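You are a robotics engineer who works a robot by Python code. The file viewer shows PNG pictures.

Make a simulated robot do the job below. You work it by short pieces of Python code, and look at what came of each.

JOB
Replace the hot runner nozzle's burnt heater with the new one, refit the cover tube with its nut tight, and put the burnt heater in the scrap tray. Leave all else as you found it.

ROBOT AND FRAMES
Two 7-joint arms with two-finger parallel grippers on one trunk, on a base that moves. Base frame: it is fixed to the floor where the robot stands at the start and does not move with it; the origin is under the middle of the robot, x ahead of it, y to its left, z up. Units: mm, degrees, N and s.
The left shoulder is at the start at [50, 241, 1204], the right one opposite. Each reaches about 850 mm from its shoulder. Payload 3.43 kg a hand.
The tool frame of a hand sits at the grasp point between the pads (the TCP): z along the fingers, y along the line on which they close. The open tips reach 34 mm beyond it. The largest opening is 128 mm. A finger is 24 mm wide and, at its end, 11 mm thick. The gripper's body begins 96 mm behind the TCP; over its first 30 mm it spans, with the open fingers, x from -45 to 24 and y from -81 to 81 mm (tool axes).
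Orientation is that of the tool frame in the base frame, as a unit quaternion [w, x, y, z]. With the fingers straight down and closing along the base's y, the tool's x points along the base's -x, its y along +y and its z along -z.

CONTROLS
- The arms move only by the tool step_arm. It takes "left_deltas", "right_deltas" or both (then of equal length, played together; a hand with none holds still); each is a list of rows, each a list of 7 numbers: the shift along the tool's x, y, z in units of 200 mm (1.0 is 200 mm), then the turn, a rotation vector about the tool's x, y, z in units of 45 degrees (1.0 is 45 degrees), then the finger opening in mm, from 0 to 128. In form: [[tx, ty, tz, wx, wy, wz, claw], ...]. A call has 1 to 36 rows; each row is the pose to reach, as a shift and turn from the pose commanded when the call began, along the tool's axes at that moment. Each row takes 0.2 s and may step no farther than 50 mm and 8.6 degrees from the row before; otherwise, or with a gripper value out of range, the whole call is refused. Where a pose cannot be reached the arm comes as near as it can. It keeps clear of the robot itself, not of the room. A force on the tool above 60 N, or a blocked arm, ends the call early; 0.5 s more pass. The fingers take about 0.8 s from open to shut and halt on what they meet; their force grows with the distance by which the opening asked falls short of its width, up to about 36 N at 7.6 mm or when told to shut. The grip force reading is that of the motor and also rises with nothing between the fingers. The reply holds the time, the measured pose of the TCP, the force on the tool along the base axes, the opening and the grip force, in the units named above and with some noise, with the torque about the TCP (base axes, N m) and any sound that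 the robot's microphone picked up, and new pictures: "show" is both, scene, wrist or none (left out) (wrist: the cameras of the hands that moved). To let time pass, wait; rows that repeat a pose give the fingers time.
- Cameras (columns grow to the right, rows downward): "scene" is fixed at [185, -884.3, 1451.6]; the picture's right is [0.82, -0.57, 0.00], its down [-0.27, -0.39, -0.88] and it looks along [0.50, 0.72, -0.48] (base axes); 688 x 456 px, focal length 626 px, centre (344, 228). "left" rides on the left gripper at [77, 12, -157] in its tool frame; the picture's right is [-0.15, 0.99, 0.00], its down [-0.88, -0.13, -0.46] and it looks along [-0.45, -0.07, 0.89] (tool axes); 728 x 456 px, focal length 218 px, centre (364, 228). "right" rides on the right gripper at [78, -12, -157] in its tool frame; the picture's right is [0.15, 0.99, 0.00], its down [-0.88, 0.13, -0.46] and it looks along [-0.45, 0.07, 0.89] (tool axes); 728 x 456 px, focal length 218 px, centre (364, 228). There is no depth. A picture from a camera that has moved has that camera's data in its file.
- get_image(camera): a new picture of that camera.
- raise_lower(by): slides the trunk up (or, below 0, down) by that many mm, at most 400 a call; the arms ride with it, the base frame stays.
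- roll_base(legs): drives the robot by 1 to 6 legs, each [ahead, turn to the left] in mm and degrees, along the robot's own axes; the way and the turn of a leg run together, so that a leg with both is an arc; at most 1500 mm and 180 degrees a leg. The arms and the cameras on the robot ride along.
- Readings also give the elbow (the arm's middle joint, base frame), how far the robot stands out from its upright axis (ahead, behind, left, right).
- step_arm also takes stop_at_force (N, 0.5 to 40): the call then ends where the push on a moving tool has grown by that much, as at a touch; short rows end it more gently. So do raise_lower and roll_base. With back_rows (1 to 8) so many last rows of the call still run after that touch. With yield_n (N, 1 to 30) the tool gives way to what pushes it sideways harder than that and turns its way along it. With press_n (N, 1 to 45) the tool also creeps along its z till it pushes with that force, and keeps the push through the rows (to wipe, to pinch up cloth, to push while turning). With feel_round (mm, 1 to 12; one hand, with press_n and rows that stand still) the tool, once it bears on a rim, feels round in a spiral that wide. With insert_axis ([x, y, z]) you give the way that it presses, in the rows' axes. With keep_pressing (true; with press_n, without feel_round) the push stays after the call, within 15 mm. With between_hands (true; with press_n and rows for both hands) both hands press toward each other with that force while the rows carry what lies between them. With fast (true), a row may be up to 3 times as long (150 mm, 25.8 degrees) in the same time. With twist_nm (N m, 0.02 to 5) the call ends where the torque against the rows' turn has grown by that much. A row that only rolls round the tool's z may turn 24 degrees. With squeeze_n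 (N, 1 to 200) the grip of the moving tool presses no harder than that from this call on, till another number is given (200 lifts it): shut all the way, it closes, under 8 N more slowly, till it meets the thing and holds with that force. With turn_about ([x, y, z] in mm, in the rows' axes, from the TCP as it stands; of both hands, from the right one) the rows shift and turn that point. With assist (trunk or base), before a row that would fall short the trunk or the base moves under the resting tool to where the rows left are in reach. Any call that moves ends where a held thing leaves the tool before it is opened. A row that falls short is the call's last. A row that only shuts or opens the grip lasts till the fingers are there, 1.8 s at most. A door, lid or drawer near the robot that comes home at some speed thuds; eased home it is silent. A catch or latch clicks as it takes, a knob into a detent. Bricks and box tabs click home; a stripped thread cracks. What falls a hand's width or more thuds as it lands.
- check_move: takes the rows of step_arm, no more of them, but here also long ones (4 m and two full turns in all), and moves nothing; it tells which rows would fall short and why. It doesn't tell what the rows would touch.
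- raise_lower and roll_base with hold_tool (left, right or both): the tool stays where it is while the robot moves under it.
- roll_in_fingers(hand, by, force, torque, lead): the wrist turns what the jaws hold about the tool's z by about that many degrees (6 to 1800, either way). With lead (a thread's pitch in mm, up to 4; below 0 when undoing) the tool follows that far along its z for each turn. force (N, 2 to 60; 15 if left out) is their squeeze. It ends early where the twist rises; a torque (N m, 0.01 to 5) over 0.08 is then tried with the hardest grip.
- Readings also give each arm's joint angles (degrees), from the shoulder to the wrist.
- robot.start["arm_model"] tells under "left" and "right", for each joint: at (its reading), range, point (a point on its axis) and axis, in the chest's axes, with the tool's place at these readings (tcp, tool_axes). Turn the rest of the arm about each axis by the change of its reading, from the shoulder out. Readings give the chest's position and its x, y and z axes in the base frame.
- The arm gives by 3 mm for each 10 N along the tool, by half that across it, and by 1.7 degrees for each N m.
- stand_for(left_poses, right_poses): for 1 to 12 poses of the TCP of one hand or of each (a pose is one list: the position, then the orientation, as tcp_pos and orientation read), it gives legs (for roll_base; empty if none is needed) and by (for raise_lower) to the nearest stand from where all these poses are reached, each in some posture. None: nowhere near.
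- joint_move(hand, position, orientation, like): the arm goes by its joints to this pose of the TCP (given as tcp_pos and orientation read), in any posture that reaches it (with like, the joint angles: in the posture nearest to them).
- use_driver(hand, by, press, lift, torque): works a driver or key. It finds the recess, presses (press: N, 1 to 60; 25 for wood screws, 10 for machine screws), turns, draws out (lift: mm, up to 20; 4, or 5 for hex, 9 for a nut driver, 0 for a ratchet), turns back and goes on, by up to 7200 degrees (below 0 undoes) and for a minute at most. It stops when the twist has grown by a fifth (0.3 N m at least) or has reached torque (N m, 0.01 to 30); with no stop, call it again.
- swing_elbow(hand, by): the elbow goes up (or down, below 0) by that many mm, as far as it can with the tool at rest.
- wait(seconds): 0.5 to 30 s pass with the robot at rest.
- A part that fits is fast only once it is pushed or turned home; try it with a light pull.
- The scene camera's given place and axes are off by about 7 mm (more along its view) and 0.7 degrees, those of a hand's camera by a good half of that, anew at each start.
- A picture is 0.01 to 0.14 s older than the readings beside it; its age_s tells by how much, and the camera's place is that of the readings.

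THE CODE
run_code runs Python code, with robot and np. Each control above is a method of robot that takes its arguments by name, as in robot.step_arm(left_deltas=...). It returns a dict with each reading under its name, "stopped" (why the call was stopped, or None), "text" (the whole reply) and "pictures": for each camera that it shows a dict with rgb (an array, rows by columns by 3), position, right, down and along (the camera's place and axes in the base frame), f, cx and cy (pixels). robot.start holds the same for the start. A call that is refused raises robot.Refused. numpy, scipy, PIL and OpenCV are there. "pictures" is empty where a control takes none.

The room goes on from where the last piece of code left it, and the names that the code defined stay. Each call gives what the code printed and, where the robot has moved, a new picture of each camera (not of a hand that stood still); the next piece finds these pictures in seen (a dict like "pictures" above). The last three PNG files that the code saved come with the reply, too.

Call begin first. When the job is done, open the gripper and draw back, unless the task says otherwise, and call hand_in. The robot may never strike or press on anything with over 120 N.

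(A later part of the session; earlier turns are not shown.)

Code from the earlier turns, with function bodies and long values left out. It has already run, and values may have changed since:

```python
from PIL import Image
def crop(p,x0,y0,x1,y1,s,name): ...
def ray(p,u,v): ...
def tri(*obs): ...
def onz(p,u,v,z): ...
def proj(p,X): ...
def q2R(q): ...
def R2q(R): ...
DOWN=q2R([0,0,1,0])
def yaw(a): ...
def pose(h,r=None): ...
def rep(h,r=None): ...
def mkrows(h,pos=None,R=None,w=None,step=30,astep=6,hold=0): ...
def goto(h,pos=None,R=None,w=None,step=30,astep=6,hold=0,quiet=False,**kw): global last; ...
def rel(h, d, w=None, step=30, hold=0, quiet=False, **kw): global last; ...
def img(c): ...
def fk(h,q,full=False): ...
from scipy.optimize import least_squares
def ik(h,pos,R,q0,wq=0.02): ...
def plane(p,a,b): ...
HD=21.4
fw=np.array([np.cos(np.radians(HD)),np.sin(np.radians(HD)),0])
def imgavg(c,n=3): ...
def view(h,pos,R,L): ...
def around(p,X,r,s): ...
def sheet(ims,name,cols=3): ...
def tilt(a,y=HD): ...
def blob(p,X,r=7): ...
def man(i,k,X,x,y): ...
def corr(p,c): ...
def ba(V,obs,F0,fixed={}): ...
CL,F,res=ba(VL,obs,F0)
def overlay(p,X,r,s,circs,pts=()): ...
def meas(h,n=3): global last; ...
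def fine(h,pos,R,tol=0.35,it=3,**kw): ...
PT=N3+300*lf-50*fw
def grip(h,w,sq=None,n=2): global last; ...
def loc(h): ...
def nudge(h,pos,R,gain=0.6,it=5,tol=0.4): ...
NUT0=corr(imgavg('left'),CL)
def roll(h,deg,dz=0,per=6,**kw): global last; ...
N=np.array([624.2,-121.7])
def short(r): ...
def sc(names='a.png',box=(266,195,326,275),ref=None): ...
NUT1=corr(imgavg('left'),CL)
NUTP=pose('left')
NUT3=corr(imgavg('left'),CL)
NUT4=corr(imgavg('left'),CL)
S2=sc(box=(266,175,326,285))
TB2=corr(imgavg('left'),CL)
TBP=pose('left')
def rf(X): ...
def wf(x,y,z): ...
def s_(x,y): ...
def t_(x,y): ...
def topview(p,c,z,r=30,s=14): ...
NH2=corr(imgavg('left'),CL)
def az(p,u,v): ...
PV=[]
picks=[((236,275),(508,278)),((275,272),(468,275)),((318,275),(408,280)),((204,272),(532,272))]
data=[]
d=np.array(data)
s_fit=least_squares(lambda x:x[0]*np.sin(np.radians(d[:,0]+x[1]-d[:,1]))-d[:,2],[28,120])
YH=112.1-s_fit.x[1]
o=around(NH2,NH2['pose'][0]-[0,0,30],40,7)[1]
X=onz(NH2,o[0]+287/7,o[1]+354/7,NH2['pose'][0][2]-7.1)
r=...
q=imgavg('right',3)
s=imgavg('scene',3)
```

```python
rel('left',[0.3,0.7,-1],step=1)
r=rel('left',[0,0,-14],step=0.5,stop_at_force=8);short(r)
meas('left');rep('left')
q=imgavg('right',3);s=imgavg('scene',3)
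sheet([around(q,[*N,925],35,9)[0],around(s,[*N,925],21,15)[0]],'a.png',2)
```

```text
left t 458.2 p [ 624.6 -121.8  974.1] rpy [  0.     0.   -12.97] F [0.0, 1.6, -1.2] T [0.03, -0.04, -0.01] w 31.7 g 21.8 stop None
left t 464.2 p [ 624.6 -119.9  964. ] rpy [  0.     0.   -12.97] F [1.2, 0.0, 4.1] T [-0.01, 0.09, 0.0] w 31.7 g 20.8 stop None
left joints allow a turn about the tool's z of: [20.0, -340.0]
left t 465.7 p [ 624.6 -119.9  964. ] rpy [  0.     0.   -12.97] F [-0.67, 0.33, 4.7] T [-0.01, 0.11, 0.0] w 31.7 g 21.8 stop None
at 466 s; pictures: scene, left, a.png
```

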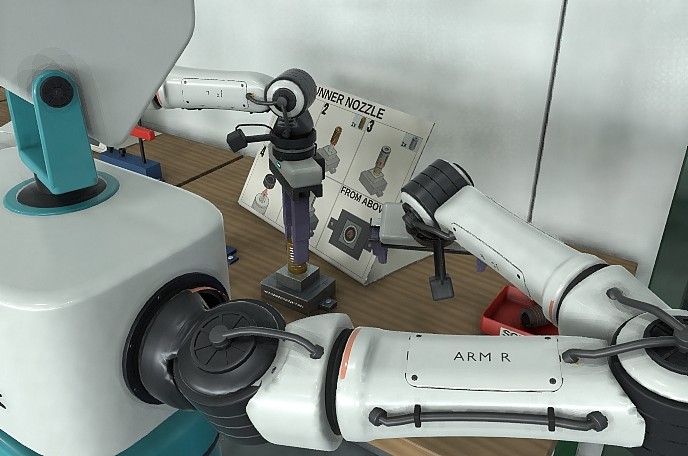

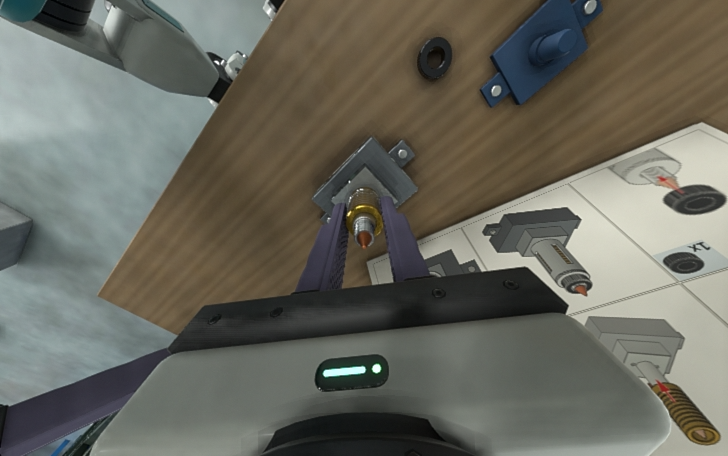

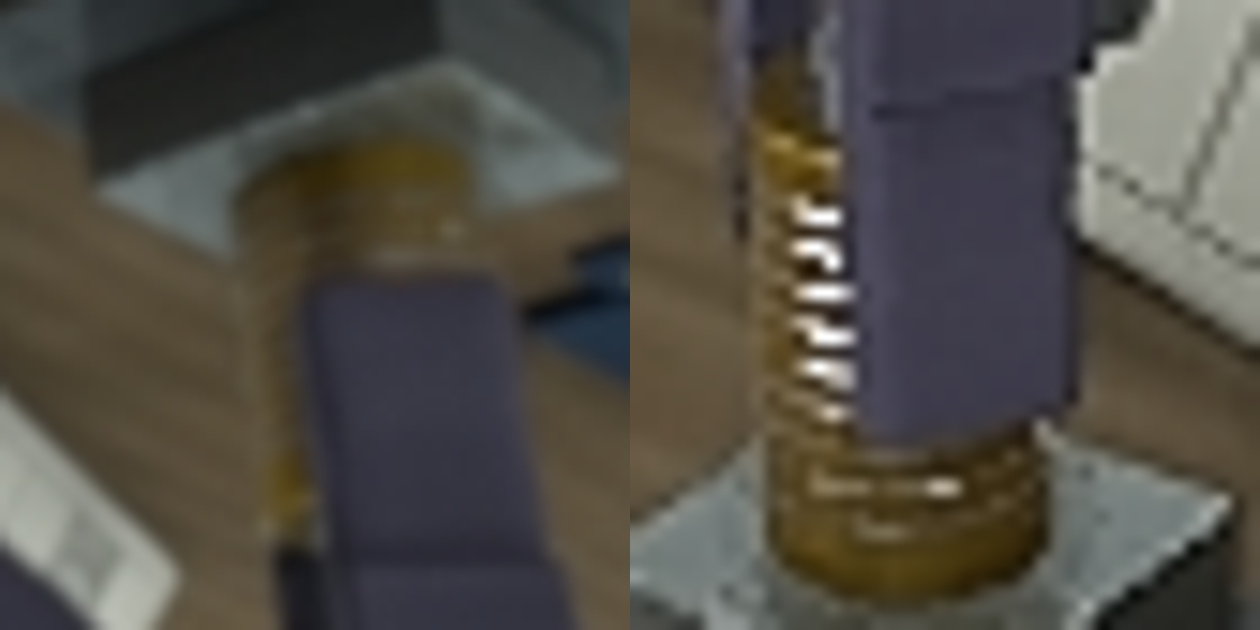

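```python
r=rel('left',[0,0,-2.5],step=0.5,stop_at_force=10);short(r)
meas('left');rep('left')
rel('left',[0,0,4],step=1)
meas('left',1);rep('left')
grip('left',54,n=5)
rel('left',[0,0,90],step=10)
goto('left',PT+[0,0,1040],yaw(HD),w=62,squeeze_n=200,step=25)
S3=sc(box=(271,210,321,285),ref=S2)
```

```text
left t 467.1 p [ 624.6 -119.9  964. ] rpy [  0.     0.   -12.97] F [-0.6, 0.1, 9.5] T [-0.05, 0.17, -0.06] w 31.7 g 21.5 stop None
left joints allow a turn about the tool's z of: [30.0, -340.0]
left t 468.7 p [ 624.6 -119.9  964. ] rpy [  0.     0.   -12.97] F [-0.27, 0.9, 9.87] T [-0.01, 0.14, -0.02] w 31.7 g 21.8 stop None
left t 469.8 p [ 624.6 -120.   964. ] rpy [  0.     0.   -12.97] F [1.0, -0.1, 1.3] T [0.01, 0.0, -0.01] w 31.7 g 22.0 stop None
left t 470.3 p [ 624.4 -120.2  964. ] rpy [  0.11   0.01 -12.97] F [0.5, -0.3, 2.3] T [0.0, 0.01, 0.03] w 31.7 g 21.5 stop None
left t 473.4 p [ 624.2 -120.2  964. ] rpy [ -0.01   0.06 -12.97] F [0.15, -0.55, 0.45] T [0.0, 0.01, -0.0] w 53.6 g 0.0 stop None
left t 475.6 p [ 623.5 -121.4 1051.5] rpy [  0.    0.  -13.1] F [-0.1, -0.7, -0.5] T [0.05, -0.01, -0.04] w 53.6 g 0.0 stop None
left t 478.7 p [ 469.8  140.4 1040.6] rpy [ 0.13  0.09 21.43] F [1.0, -0.4, 0.1] T [0.0, 0.02, 0.0] w 61.8 g 0.1 stop None
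at 479 s; pictures: scene, left, a.png
```

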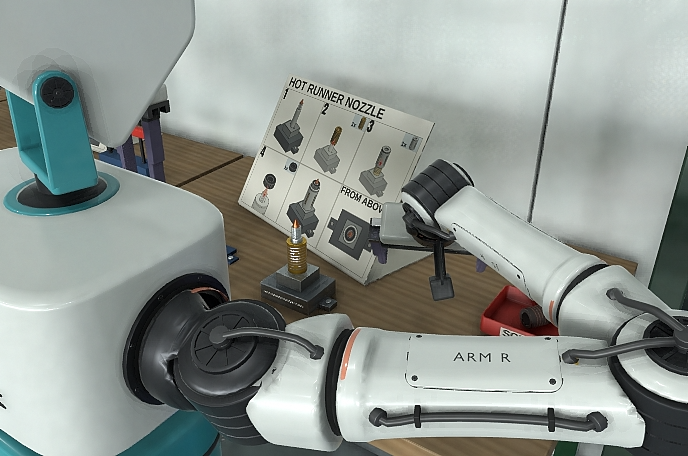

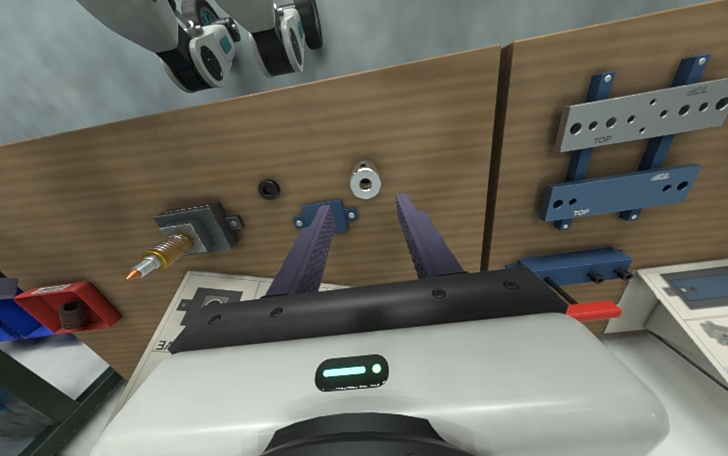

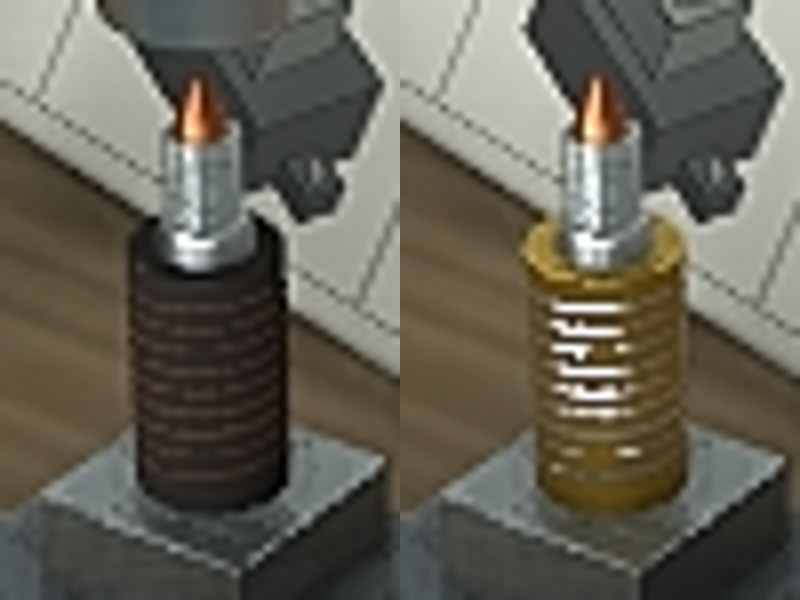

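```python
goto('left',TBP[0]+[0,0,45],yaw(HD),hold=1)
r=rel('left',[0,0,-43],step=4,stop_at_force=5)
nudge('left',TBP[0]+[0,0,0.3],yaw(HD),tol=0.8,gain=0.4,it=6)
grip('left',0,25,n=3);loc('left')
TB4=corr(imgavg('left'),CL);TB4['pose']=pose('left')
rel('left',[0,0,20],step=4)
rel('left',[0,0,140],step=25)
meas('left');rep('left')
TB5=corr(imgavg('left'),CL);TB5['pose']=pose('left')
sheet([Image.fromarray(x['rgb']).crop((330,175,400,250)).resize((560,600),Image.BICUBIC) for x in (TB2,TB5)],'a.png',2)
```

```text
left t 479.7 p [467.5 143.8 966.1] rpy [-0.04 -0.23 21.56] F [-0.6, -0.2, -1.2] T [-0.02, -0.02, -0.03] w 61.8 g 0.0 stop None
left t 482.3 p [465.8 140.9 924.9] rpy [-0.16 -0.2  21.56] F [-0.6, 1.0, -0.2] T [0.03, 0.03, -0.01] w 61.8 g 0.1 stop None
   err [ 1.6  0.6 -0.4] [-0.16  0.2   0.16]
   err [ 0.3 -0.1 -2.6] [-0.16  0.2   0.16]
   err [ 0.3 -1.1 -1. ] [ 0.18 -0.32  0.05]
   err [ 0.4 -1.1 -1. ] [ 0.18 -0.32  0.05]
   err [-1.7 -0.6 -0.3] [-0.13  0.09  0.05]
   err [ 0.5 -1.1  0.2] [-0.13  0.09  0.05]
left t 488.6 p [467.5 143.2 922.4] rpy [-0.13 -0.09 21.45] F [0.2, 0.3, 0.6] T [0.0, -0.01, -0.01] w 61.8 g 0.2 stop None
left t 491.8 p [467.6 143.  922.4] rpy [ 0.    0.   21.43] F [0.4, -0.1, 2.15] T [0.02, 0.08, -0.01] w 41.0 g 21.8 stop None
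   tool F [-0.34 -0.24 -2.15] T [-0.05  0.07  0.01]
left t 493.1 p [467.5 142.3 941.9] rpy [-0.13 -0.09 21.43] F [0.8, 0.7, -2.6] T [-0.01, -0.02, 0.0] w 41.0 g 21.5 stop None
left t 494.9 p [ 466.2  141.4 1081.4] rpy [-0.13 -0.09 21.43] F [-0.3, 0.4, -2.3] T [0.01, -0.04, -0.06] w 41.0 g 22.1 stop None
left t 496.4 p [ 466.27  141.57 1081.27] rpy [-0.13 -0.09 21.43] F [0.1, 0.3, -1.73] T [0.01, 0.0, 0.0] w 41.0 g 21.8 stop None
at 496 s; pictures: scene, left, a.png
```

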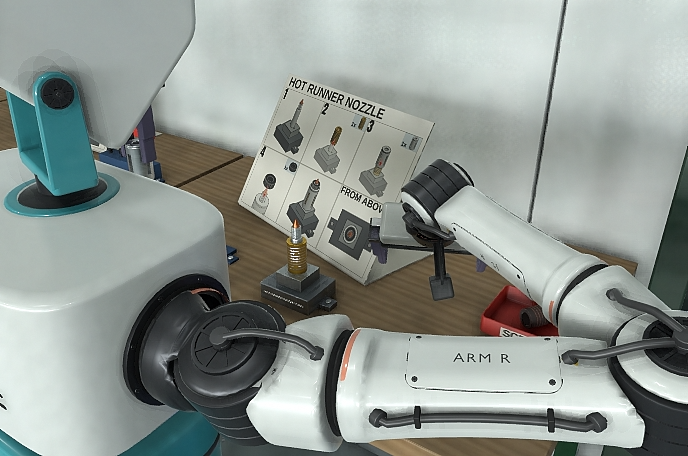

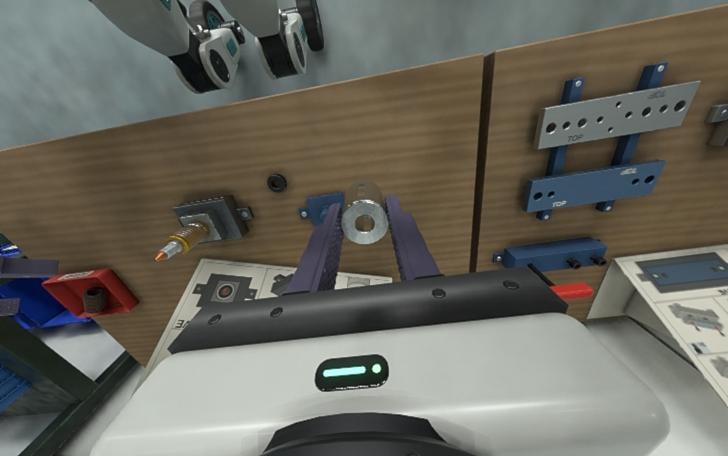

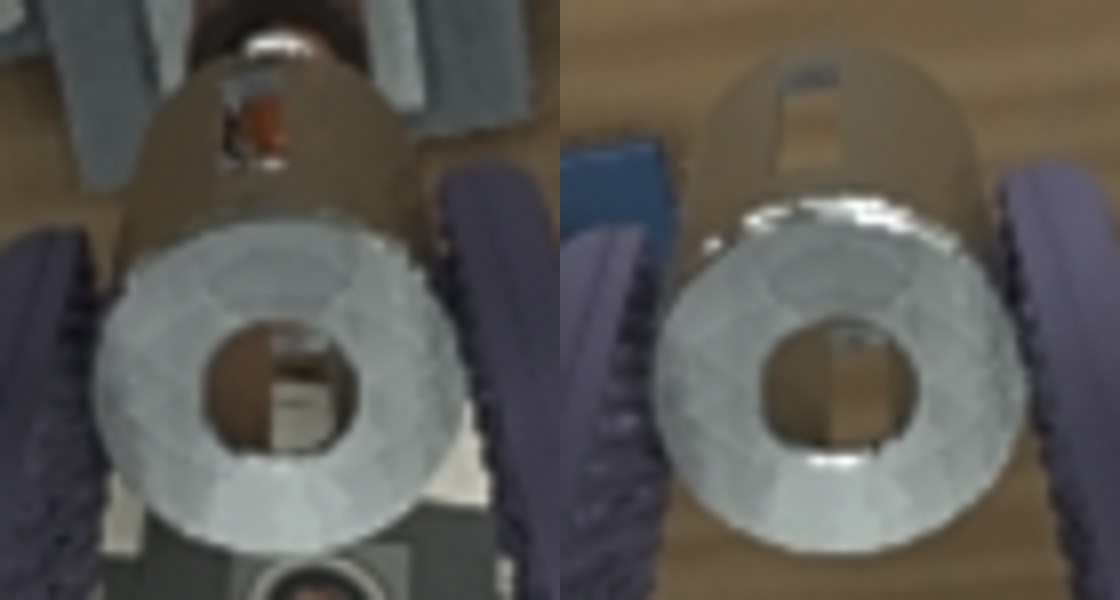

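```python
N=np.array([624.3,-121.2]);N3=np.array([*N,0])
goto('left',[*N,1088],yaw(HD),step=25,hold=1)
nudge('left',[*N,1082],yaw(HD),tol=1.0,gain=0.5,it=4)
r=rel('left',[0,0,-44],step=3,stop_at_force=4)
meas('left');rep('left')
q=imgavg('right',3);s=imgavg('scene',3)
sheet([around(q,[*N,960],35,9)[0],around(s,[*N,960],21,15)[0]],'a.png',2)
```

```text
left t 499.5 p [ 625.5 -120.  1086.7] rpy [ 0.02  0.11 21.43] F [-0.4, -0.2, -1.8] T [0.02, 0.0, -0.03] w 41.0 g 21.9 stop None
   err [-0.5 -0.2 -2.2] [ 0.13 -0.09  0.03]
   err [-0.5  0.8 -1. ] [ 0.13 -0.09  0.03]
   err [-0.5  0.8 -1. ] [ 0.13 -0.09  0.03]
   err [ 1.4  0.  -0.1] [0.11 0.02 0.05]
left t 503.5 p [ 622.9 -121.2 1082.1] rpy [ 0.11 -0.02 21.45] F [-0.8, -0.4, -1.3] T [-0.01, 0.01, -0.01] w 41.0 g 21.6 stop None
left t 506.8 p [ 623.5 -120.5 1037.8] rpy [-0.18 -0.32 21.43] F [-0.7, 0.9, -1.6] T [-0.01, 0.04, 0.02] w 41.0 g 21.4 stop None
left t 508.4 p [ 623.53 -120.43 1037.9 ] rpy [-0.18 -0.32 21.43] F [0.2, -0.03, -2.23] T [-0.01, -0.03, 0.01] w 41.0 g 21.6 stop None
at 508 s; pictures: scene, left, a.png
```

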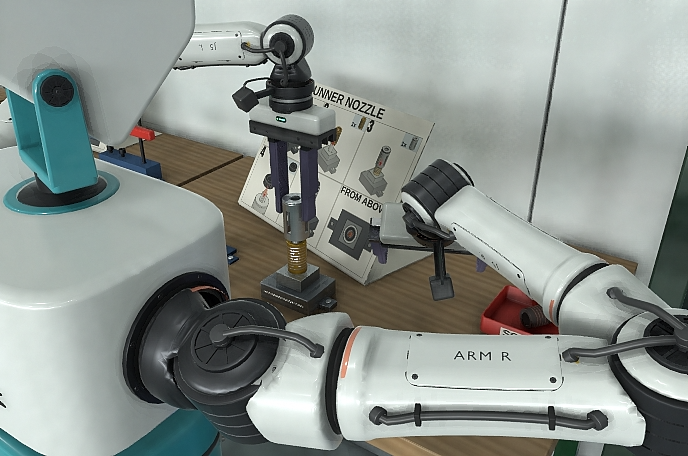

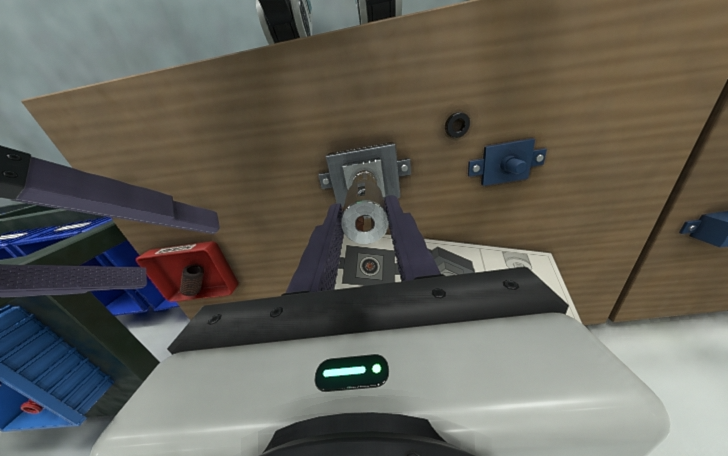

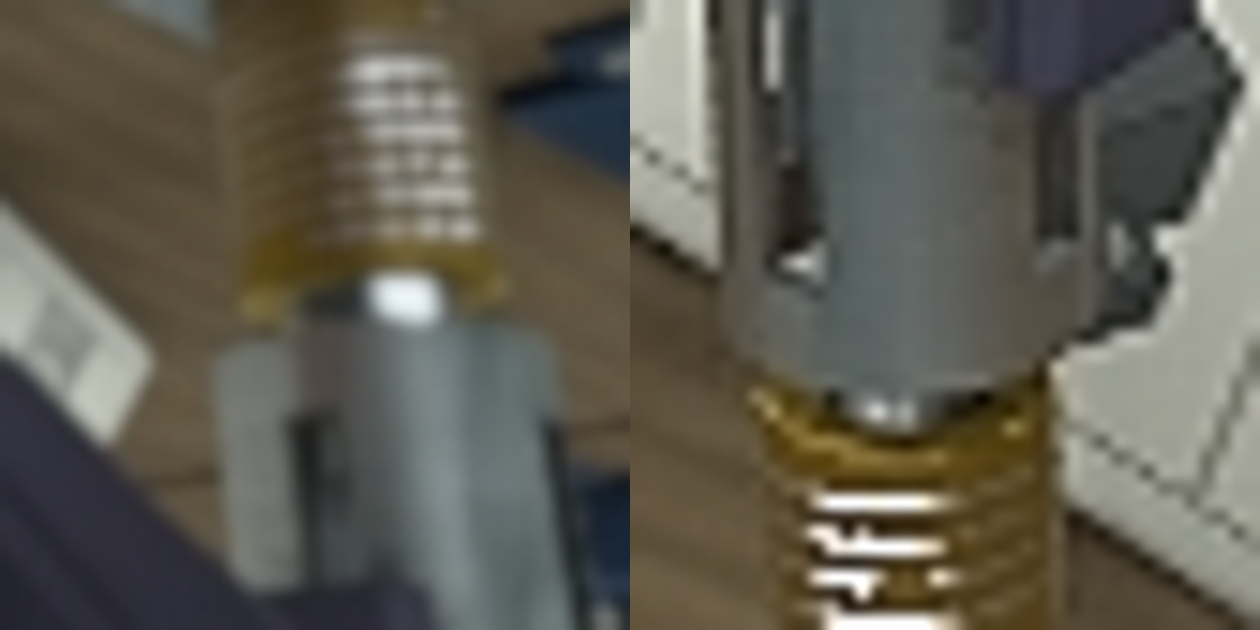

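```python
rel('left',[0.7,-0.2,-2],step=1)
r=rel('left',[0,0,-30],step=1.2,stop_at_force=5)
meas('left');rep('left')
if not r['stopped']:
    r=rel('left',[0,0,-35],step=1,stop_at_force=7)
    meas('left');rep('left')
q=imgavg('right',3);s=imgavg('scene',3)
sheet([around(q,[*N,935],42,8)[0],around(s,[*N,945],28,12)[0]],'a.png',2)
```

```text
left t 509.4 p [ 623.9 -120.8 1037.2] rpy [-0.18 -0.32 21.43] F [0.3, -0.8, -1.7] T [0.01, -0.01, 0.01] w 41.0 g 21.3 stop None
left t 515.0 p [ 622.7 -121.6 1006.8] rpy [-0.18 -0.32 21.43] F [0.6, 0.1, -1.3] T [-0.02, -0.01, -0.02] w 41.0 g 21.6 stop None
left t 516.5 p [ 622.7  -121.6  1006.87] rpy [-0.18 -0.32 21.43] F [-0.13, -0.43, -1.93] T [0.01, -0.01, 0.02] w 41.0 g 20.9 stop None
left t 523.7 p [ 623.9 -121.6  973.9] rpy [-0.18 -0.32 21.43] F [-0.1, -0.4, 4.5] T [-0.02, 0.06, -0.01] w 41.0 g 21.2 stop None
left t 525.3 p [ 623.9 -121.6  973.9] rpy [-0.18 -0.32 21.43] F [-0.8, 0.47, 3.8] T [0.02, 0.06, 0.01] w 41.0 g 21.8 stop None
at 525 s; pictures: scene, left, a.png
```

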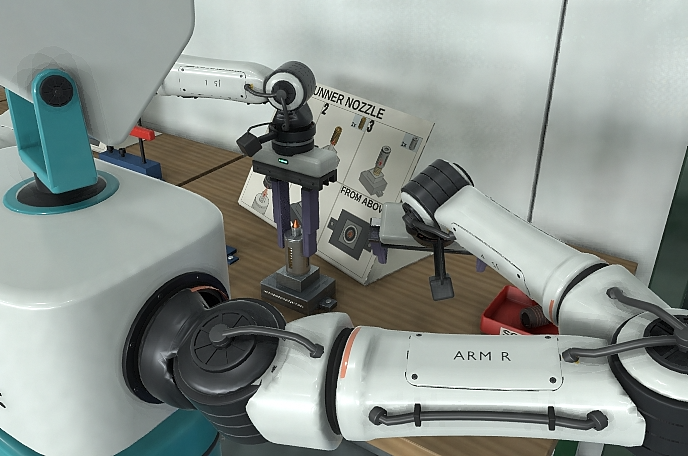

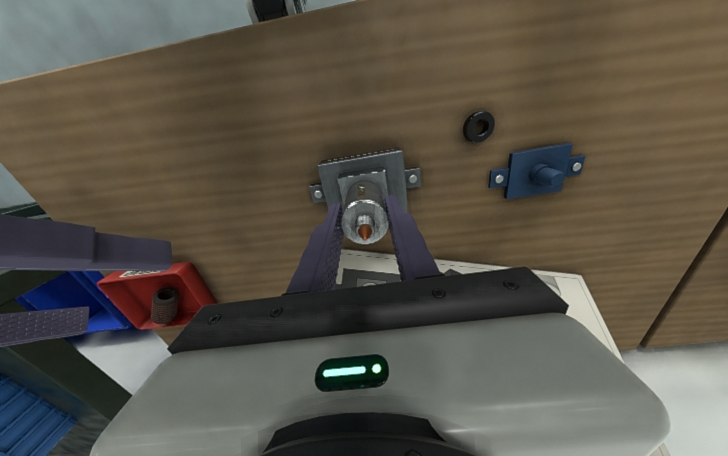

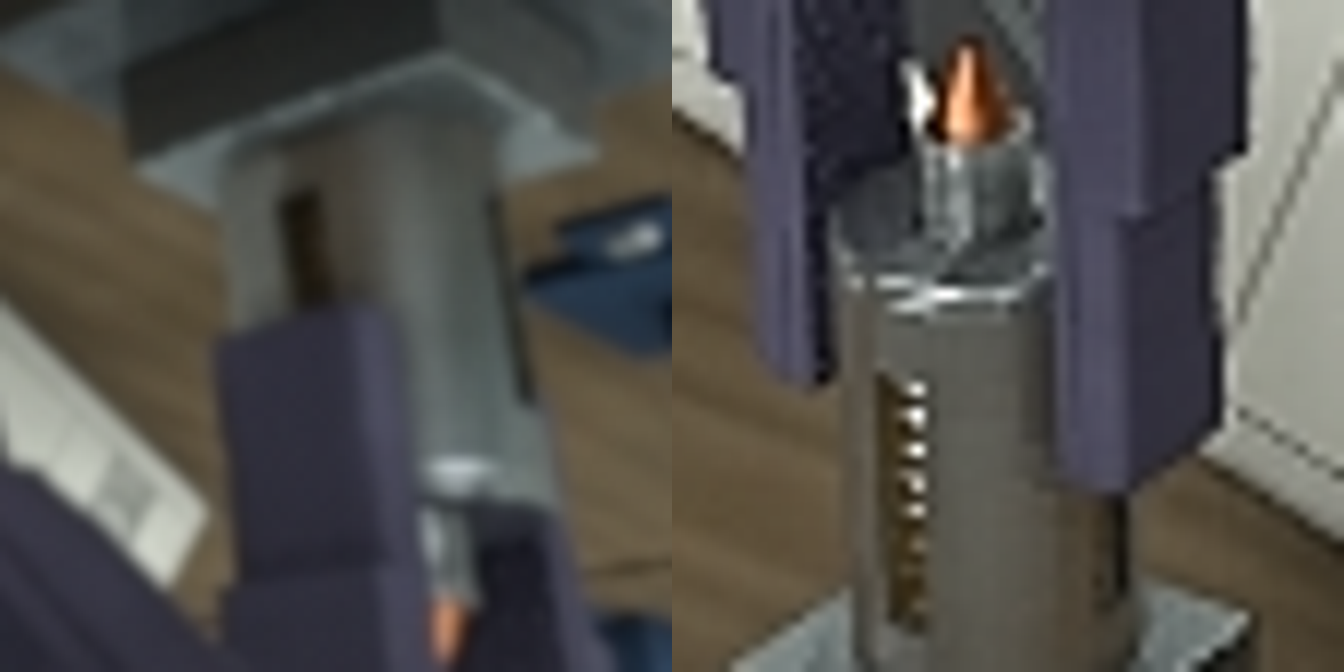

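```python
rel('left',[0,0,2],step=1)
grip('left',60,n=5)
rel('left',[0,0,80],step=10)
goto('left',NUTP[0]+[0,0,165],yaw(HD),w=50,squeeze_n=200,step=25)
goto('left',NUTP[0]+[0,0,20],yaw(HD),step=25,hold=1)
r=rel('left',[0,0,-15],step=2,stop_at_force=4)
nudge('left',NUTP[0]+[0,0,1.3],yaw(HD),tol=0.7,gain=0.4,it=6)
NUT5=corr(imgavg('left'),CL);NUT5['pose']=pose('left')
sheet([Image.fromarray(x['rgb']).crop((330,180,400,250)).resize((560,560),Image.BICUBIC) for x in (NUT4,NUT5)],'a.png',2)
```

```text
left t 525.8 p [ 623.9 -121.6  973.9] rpy [-0.18 -0.32 21.43] F [-0.2, 0.1, 0.5] T [-0.03, 0.02, -0.01] w 41.0 g 21.4 stop None
left t 528.4 p [ 624.6 -120.8  974. ] rpy [-0.18 -0.32 21.43] F [0.3, 0.25, 0.5] T [0.0, -0.0, -0.0] w 60.1 g 0.0 stop None
left t 530.4 p [ 625.9 -120.7 1053.1] rpy [-0.18 -0.32 21.43] F [-0.4, -0.3, -0.8] T [0.01, 0.0, 0.0] w 60.1 g 0.1 stop None
left t 532.0 p [ 526.8   -7.2 1049. ] rpy [-0.04 -0.23 21.43] F [-0.5, -0.3, 0.1] T [0.03, -0.01, 0.01] w 49.8 g 0.0 stop None
left t 533.7 p [527.9  -8.9 905.7] rpy [-0.05  0.36 21.2 ] F [0.7, 1.4, 0.6] T [-0.03, 0.01, 0.0] w 49.8 g 0.0 stop None
left t 535.7 p [529.5  -8.4 889.5] rpy [-0.05  0.36 21.32] F [-0.5, -0.1, -0.4] T [0.01, 0.01, 0.01] w 49.8 g 0.1 stop None
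   err [-0.3  -0.97 -3.6 ] [ 0.2   0.16 -0.08]
   err [ 1.9   0.13 -1.4 ] [ 0.2   0.16 -0.2 ]
   err [ 1.8  -0.07 -1.4 ] [-0.16 -0.38 -0.08]
   err [-0.2   1.73 -0.  ] [-0.16 -0.38 -0.08]
   err [-0.9  -0.07 -0.3 ] [ 0.09  0.13 -0.2 ]
   err [-0.9  -0.17 -0.3 ] [ 0.09  0.13 -0.2 ]
left t 542.2 p [529.5  -6.9 886. ] rpy [ 0.09 -0.13 21.2 ] F [-0.3, 0.8, -0.1] T [0.02, -0.02, 0.01] w 49.8 g 0.1 stop None
at 542 s; pictures: scene, left, a.png
```

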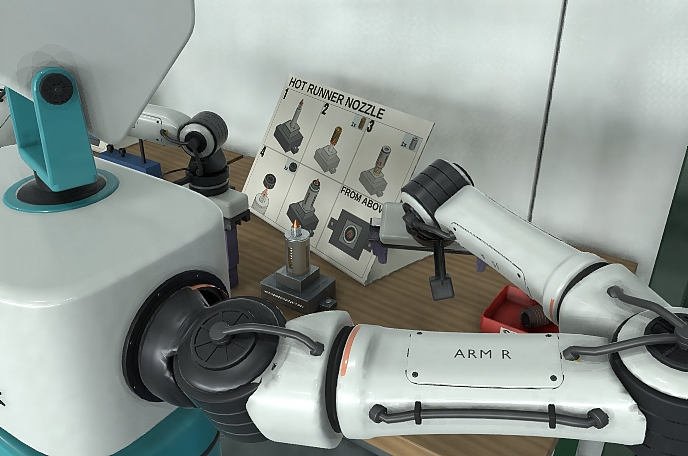

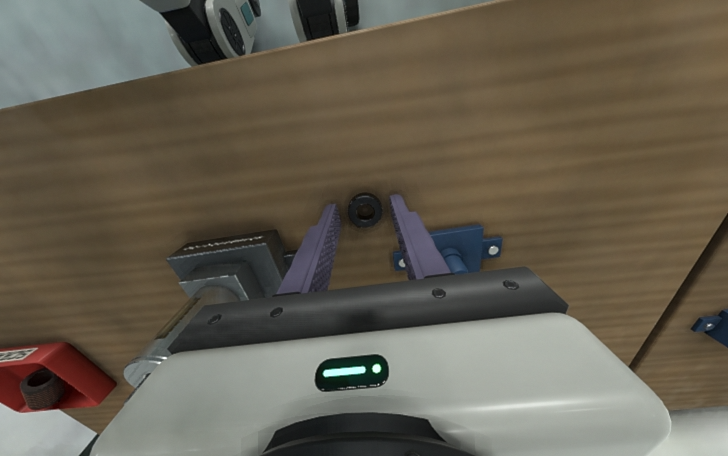

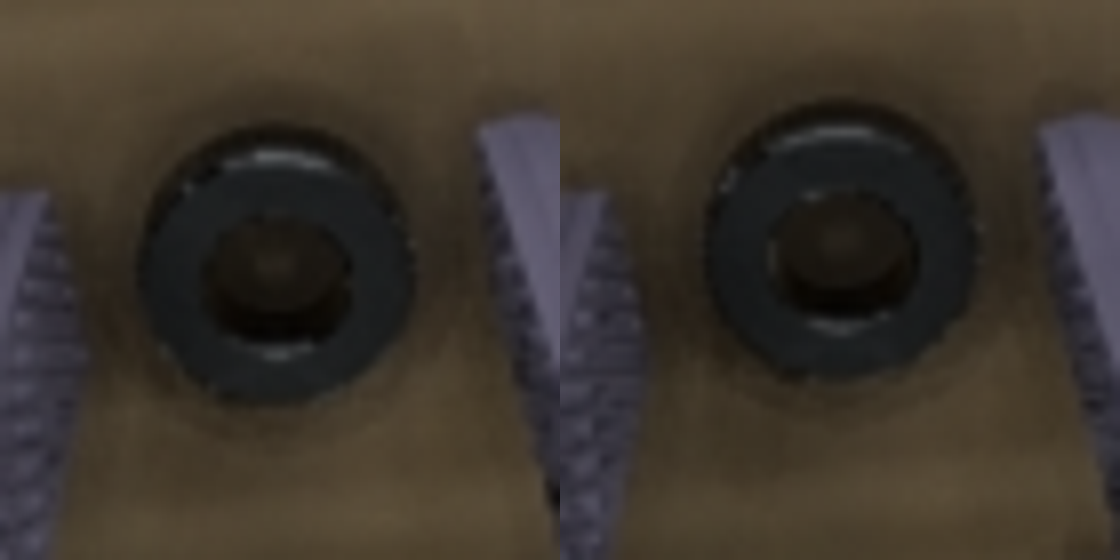

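```python
rel('left',-1.6*fw+[0,0,-0.3],hold=1)
meas('left',1);rep('left')
NUT5=corr(imgavg('left'),CL);NUT5['pose']=pose('left')
grip('left',0,25,n=3);loc('left')
NUT6=corr(imgavg('left'),CL);NUT6['pose']=pose('left')
rel('left',[0,0,15],step=4)
NUT7=corr(imgavg('left'),CL);NUT7['pose']=pose('left')
sheet([Image.fromarray(x['rgb']).crop((330,180,400,250)).resize((490,490),Image.BICUBIC) for x in (NUT3,NUT5,NUT6,NUT7,NUT0,NUT1)],'a.png',3)
```

```text
left t 542.7 p [528.2  -7.  886. ] rpy [ 0.09 -0.13 21.2 ] F [0.3, -0.2, 0.3] T [-0.02, 0.04, -0.01] w 49.8 g 0.1 stop None
left t 543.2 p [528.4  -6.9 886.1] rpy [ 0.09 -0.13 21.2 ] F [0.0, -0.7, -0.3] T [0.01, 0.0, 0.01] w 49.8 g 0.1 stop None
left t 546.0 p [528.4  -6.8 886. ] rpy [ 0.09 -0.13 21.32] F [0.6, 0.3, -0.05] T [0.0, -0.01, 0.03] w 30.8 g 23.8 stop None
   tool F [-0.67  0.06  0.05] T [ 0.   -0.01 -0.03]
left t 547.1 p [528.4  -6.9 900.6] rpy [ 0.09 -0.13 21.2 ] F [0.9, 0.7, -0.7] T [0.0, 0.0, 0.03] w 30.8 g 24.1 stop None
at 547 s; pictures: scene, left, a.png
```

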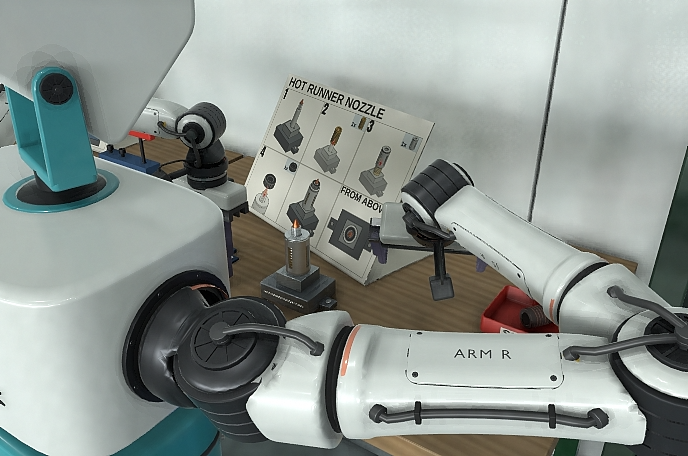

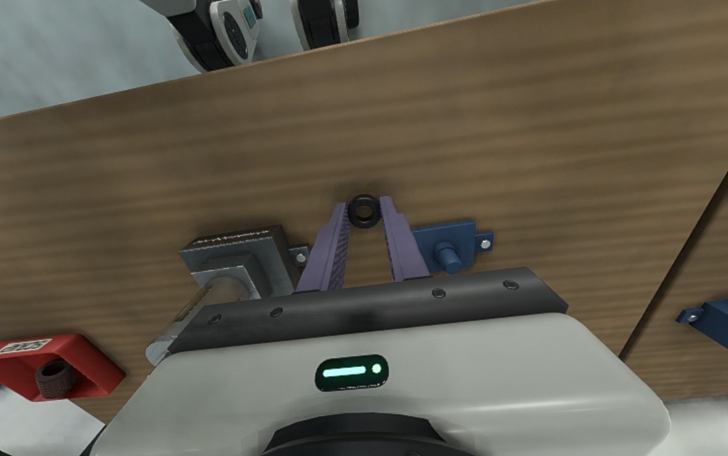

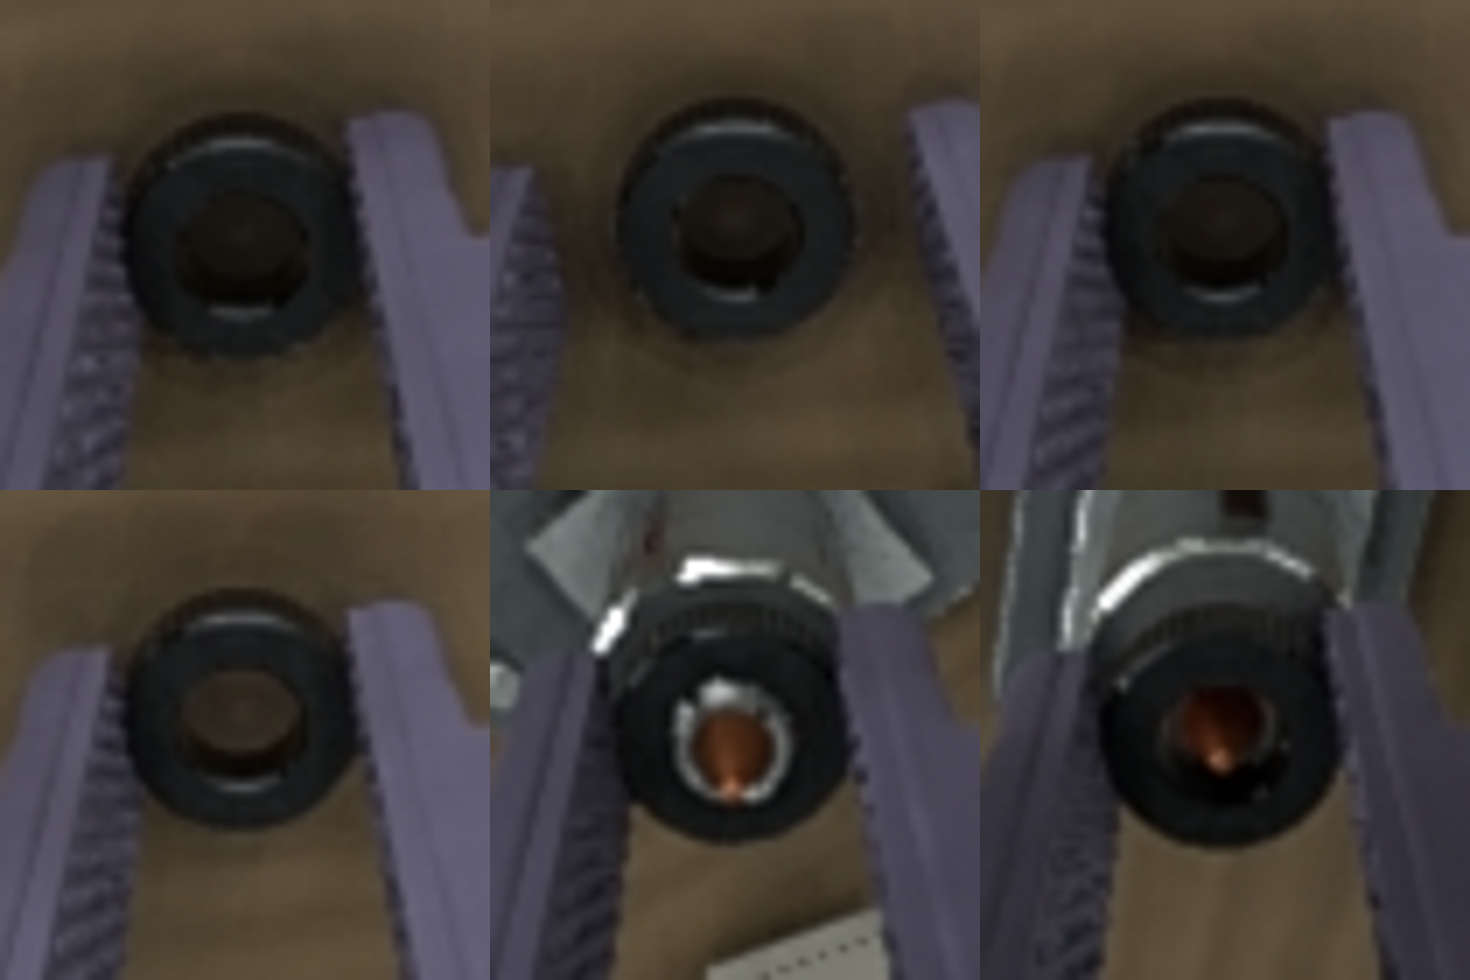

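```python
N=np.array([624.2,-121.4]);N3=np.array([*N,0])
rel('left',[0,0,155],step=25)
tg=N3+1.1*fw
goto('left',tg+[0,0,1052],yaw(HD),step=25,hold=1)
nudge('left',tg+[0,0,1040],yaw(HD),tol=0.8,gain=0.6,it=5)
r=rel('left',[0,0,-32],step=1,stop_at_force=4);short(r)
meas('left');rep('left')
q=imgavg('right',3);s=imgavg('scene',3);p=corr(imgavg('left'),CL)
sheet([around(q,[*N,975],30,8)[0],around(s,[*N,975],20,12)[0],around(p,[*N,985],30,8)[0]],'a.png',3)
```

```text
left t 549.0 p [ 529.3   -7.6 1057.3] rpy [ 0.11 -0.02 21.2 ] F [-0.4, 0.3, -0.9] T [-0.01, -0.06, 0.0] w 30.8 g 24.1 stop None
left t 550.7 p [ 624.6 -120.2 1049.4] rpy [-0.02 -0.11 21.79] F [-0.3, -0.1, -1.1] T [0.02, 0.02, 0.0] w 30.8 g 23.8 stop None
   err [ 0.82 -0.8  -3.6 ] [0.   0.   0.03]
   err [ 0.12  0.2  -2.4 ] [0.   0.   0.03]
   err [ 1.42 -0.4  -1.2 ] [0.   0.   0.03]
   err [-0.48 -0.6  -2.2 ] [0.   0.   0.03]
   err [-0.38  0.2  -0.8 ] [0.   0.   0.03]
left t 555.9 p [ 625.6 -121.2 1040.8] rpy [ 0.    0.   21.43] F [0.2, 0.5, 0.4] T [0.02, 0.01, 0.0] w 30.8 g 24.2 stop None
left t 562.6 p [ 624.9 -120.4 1010.2] rpy [ 0.13  0.09 21.43] F [-2.6, 2.4, -0.1] T [0.07, 0.1, -0.01] w 30.8 g 24.7 stop stopped in row 31 (left hand): the force on the tool changed by as much as was asked; the commanded pose now lies on the row's line, as far along as the tool got
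left joints allow a turn about the tool's z of: [60.0, -310.0]
stopped in row 31 (left hand): the force on the tool changed by as much as was asked; the commanded pose now lies on the row's line, as far along as the tool got
left t 564.1 p [ 624.9 -120.4 1010.2] rpy [ 0.11 -0.02 21.43] F [-2.77, 1.97, 0.13] T [0.06, 0.09, -0.03] w 30.8 g 23.7 stop None
at 564 s; pictures: scene, left, a.png
```

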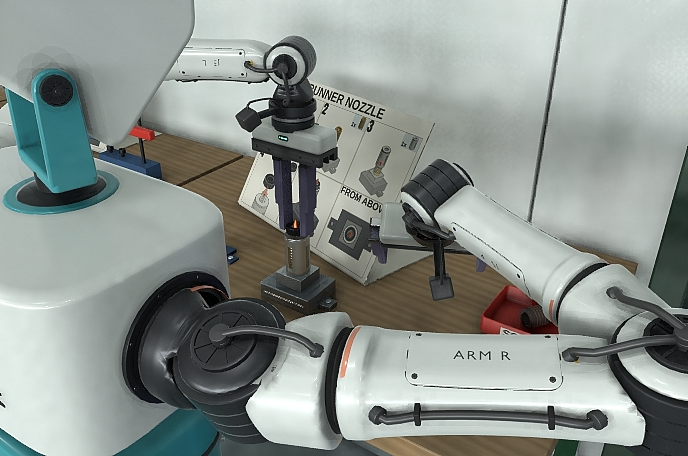

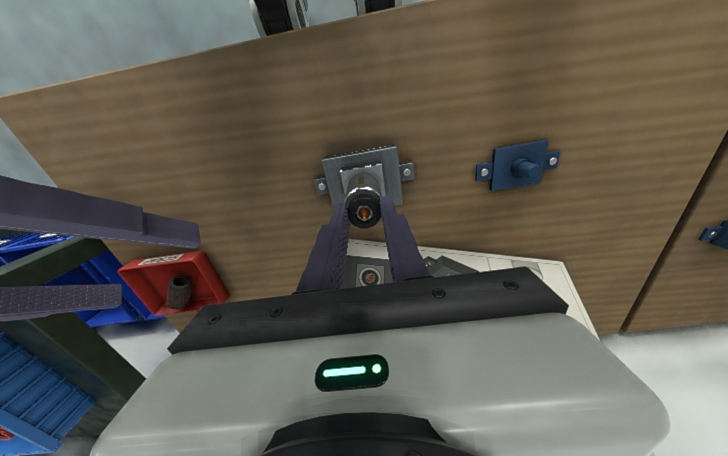

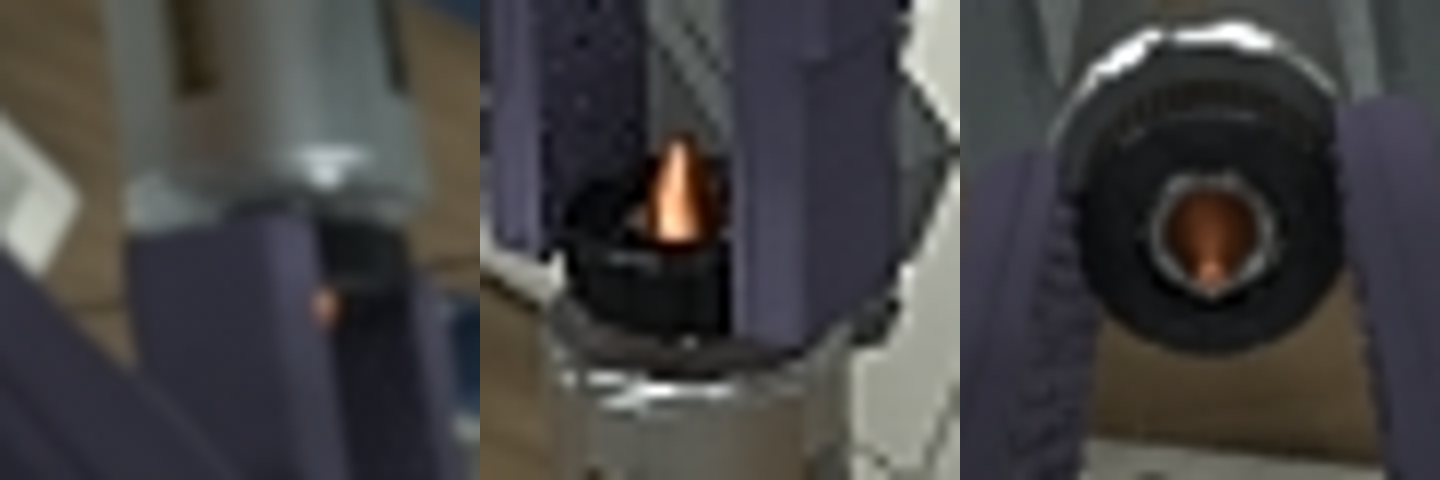

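```python
rel('left',[-0.7,0.5,-0.5],step=1)
r=rel('left',[0,0,-3],step=0.5,stop_at_force=4)
meas('left');rep('left')
rows=[[0,0,0.2*k/10/200,0,0,5*k/45,0] for k in range(1,11)]
last=robot.step_arm(left_deltas=rows,turn_about=[0.8,0,30],press_n=4,twist_nm=0.15);short(last);rep('left')
meas('left');rep('left')
```

```text
left t 564.4 p [ 624.9 -120.4 1010.2] rpy [ 0.11 -0.02 21.43] F [-2.1, 1.6, 0.6] T [0.02, 0.07, -0.04] w 30.8 g 24.0 stop None
left t 565.7 p [ 624.8 -120.4 1010.2] rpy [ 0.09 -0.13 21.43] F [-1.1, -0.1, -0.2] T [0.06, 0.05, -0.06] w 30.8 g 24.3 stop stopped in row 4 (left hand): the force on the tool changed by as much as was asked; the commanded pose now lies on the row's line, as far along as the tool got
left t 567.2 p [ 624.8 -120.4 1010.2] rpy [ 0.09 -0.13 21.43] F [0.37, -0.27, 0.2] T [0.06, 0.03, -0.01] w 30.8 g 23.7 stop None
left joints allow a turn about the tool's z of: [10.0, -360.0]
left t 569.6 p [ 624.3 -121.8 1009.2] rpy [ -0.19  -0.17 -28.49] F [-1.1, -0.8, 4.8] T [-0.01, 0.03, 0.02] w 30.8 g 23.7 stop None
left t 571.1 p [ 624.3 -121.8 1009.2] rpy [ -0.17  -0.28 -28.49] F [0.23, 0.5, 4.2] T [0.03, 0.03, 0.04] w 30.8 g 24.6 stop None
at 571 s; pictures: scene, left
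```

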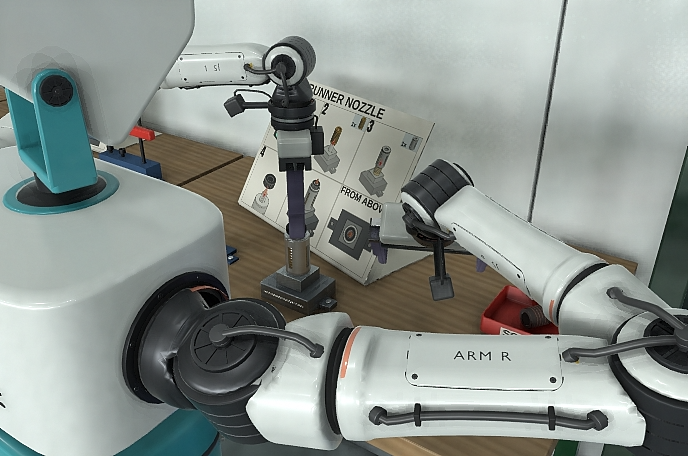

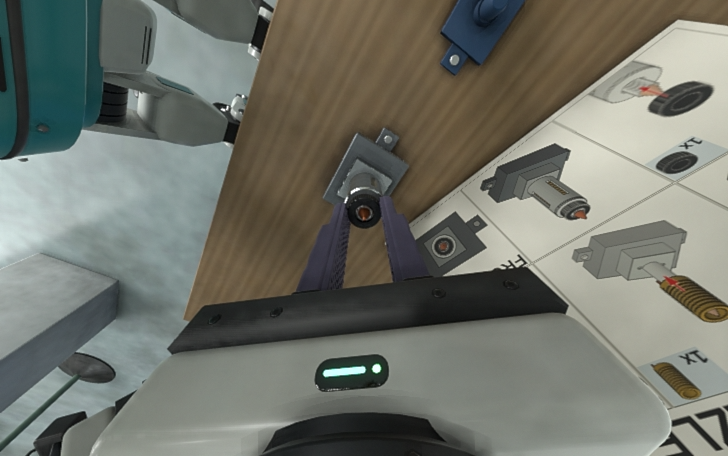

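```python
tot=50
rel('left',[0,0,1.5],step=1)
grip('left',42,200,n=3)
roll('left',-300,per=15)
nudge('left',[624.4,-121.6,1008.7],yaw(271.5),tol=0.8,gain=0.4,it=5)
grip('left',0,25,n=3);loc('left')
rows=[[0,0,1.2*k/29/200,0,0,10*k/45,0] for k in range(1,30)]
last=robot.step_arm(left_deltas=rows,press_n=3,twist_nm=0.12);short(last);rep('left')
tot+=290
meas('left');rep('left')
r=rel('left',[0,0,4],step=0.5,stop_at_force=7)
meas('left',2);rep('left')
```

```text
left t 571.7 p [ 624.3 -121.8 1009.2] rpy [ -0.17  -0.28 -28.49] F [-0.4, 0.5, 0.6] T [0.04, -0.05, 0.0] w 30.8 g 24.0 stop None
left t 573.9 p [ 624.3  -121.75 1009.2 ] rpy [ -0.17  -0.28 -28.49] F [0.35, -0.15, 0.85] T [0.0, 0.0, -0.01] w 41.8 g 0.1 stop None
left t 578.3 p [ 624.1 -120.9 1010. ] rpy [  0.08  -0.08 -88.38] F [-0.1, 0.5, -0.6] T [0.01, 0.01, -0.02] w 41.8 g 0.1 stop None
   err [-1.4 -0.6  0.4] [ 0.16  0.   -0.2 ]
   err [-0.3  0.4  0. ] [ 0.16  0.   -0.2 ]
   err [-0.2  0.5  0.1] [ 0.16  0.   -0.2 ]
   err [-0.2  0.5  0.1] [ 0.16  0.   -0.2 ]
   err [-0.4  0.7  0.2] [-0.4  -0.25  0.28]
left t 583.4 p [ 624.8 -122.3 1008.5] rpy [ -0.4    0.25 -88.22] F [0.0, 1.0, -1.0] T [-0.01, 0.01, 0.02] w 41.8 g 0.0 stop None
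left t 586.1 p [ 625.  -122.2 1008.9] rpy [ -0.4    0.33 -88.22] F [-0.45, 0.15, 0.05] T [0.0, -0.02, -0.0] w 30.9 g 23.5 stop None
   tool F [ 0.16 -0.45 -0.05] T [-0.02 -0.   -0.  ]
left joints allow a turn about the tool's z of: [20.0, -350.0]
left t 592.3 p [ 624.3 -120.9 1007.4] rpy [  0.06   0.36 -18.42] F [0.4, -0.3, 3.0] T [0.0, 0.0, 0.02] w 30.9 g 22.7 stop None
left t 593.9 p [ 624.3 -120.9 1007.4] rpy [ -0.04   0.23 -18.53] F [0.47, -0.3, 2.7] T [0.01, 0.0, 0.04] w 30.9 g 22.7 stop None
left t 595.8 p [ 624.4 -120.9 1007.4] rpy [ -0.05   0.34 -18.19] F [-0.1, 0.0, -1.6] T [0.01, -0.04, 0.01] w 30.9 g 22.6 stop None
left t 596.8 p [ 624.4 -120.9 1007.4] rpy [ -0.05   0.34 -18.19] F [-0.9, -0.3, -4.4] T [0.0, -0.05, -0.01] w 30.9 g 23.6 stop None
at 597 s; pictures: scene, left
```

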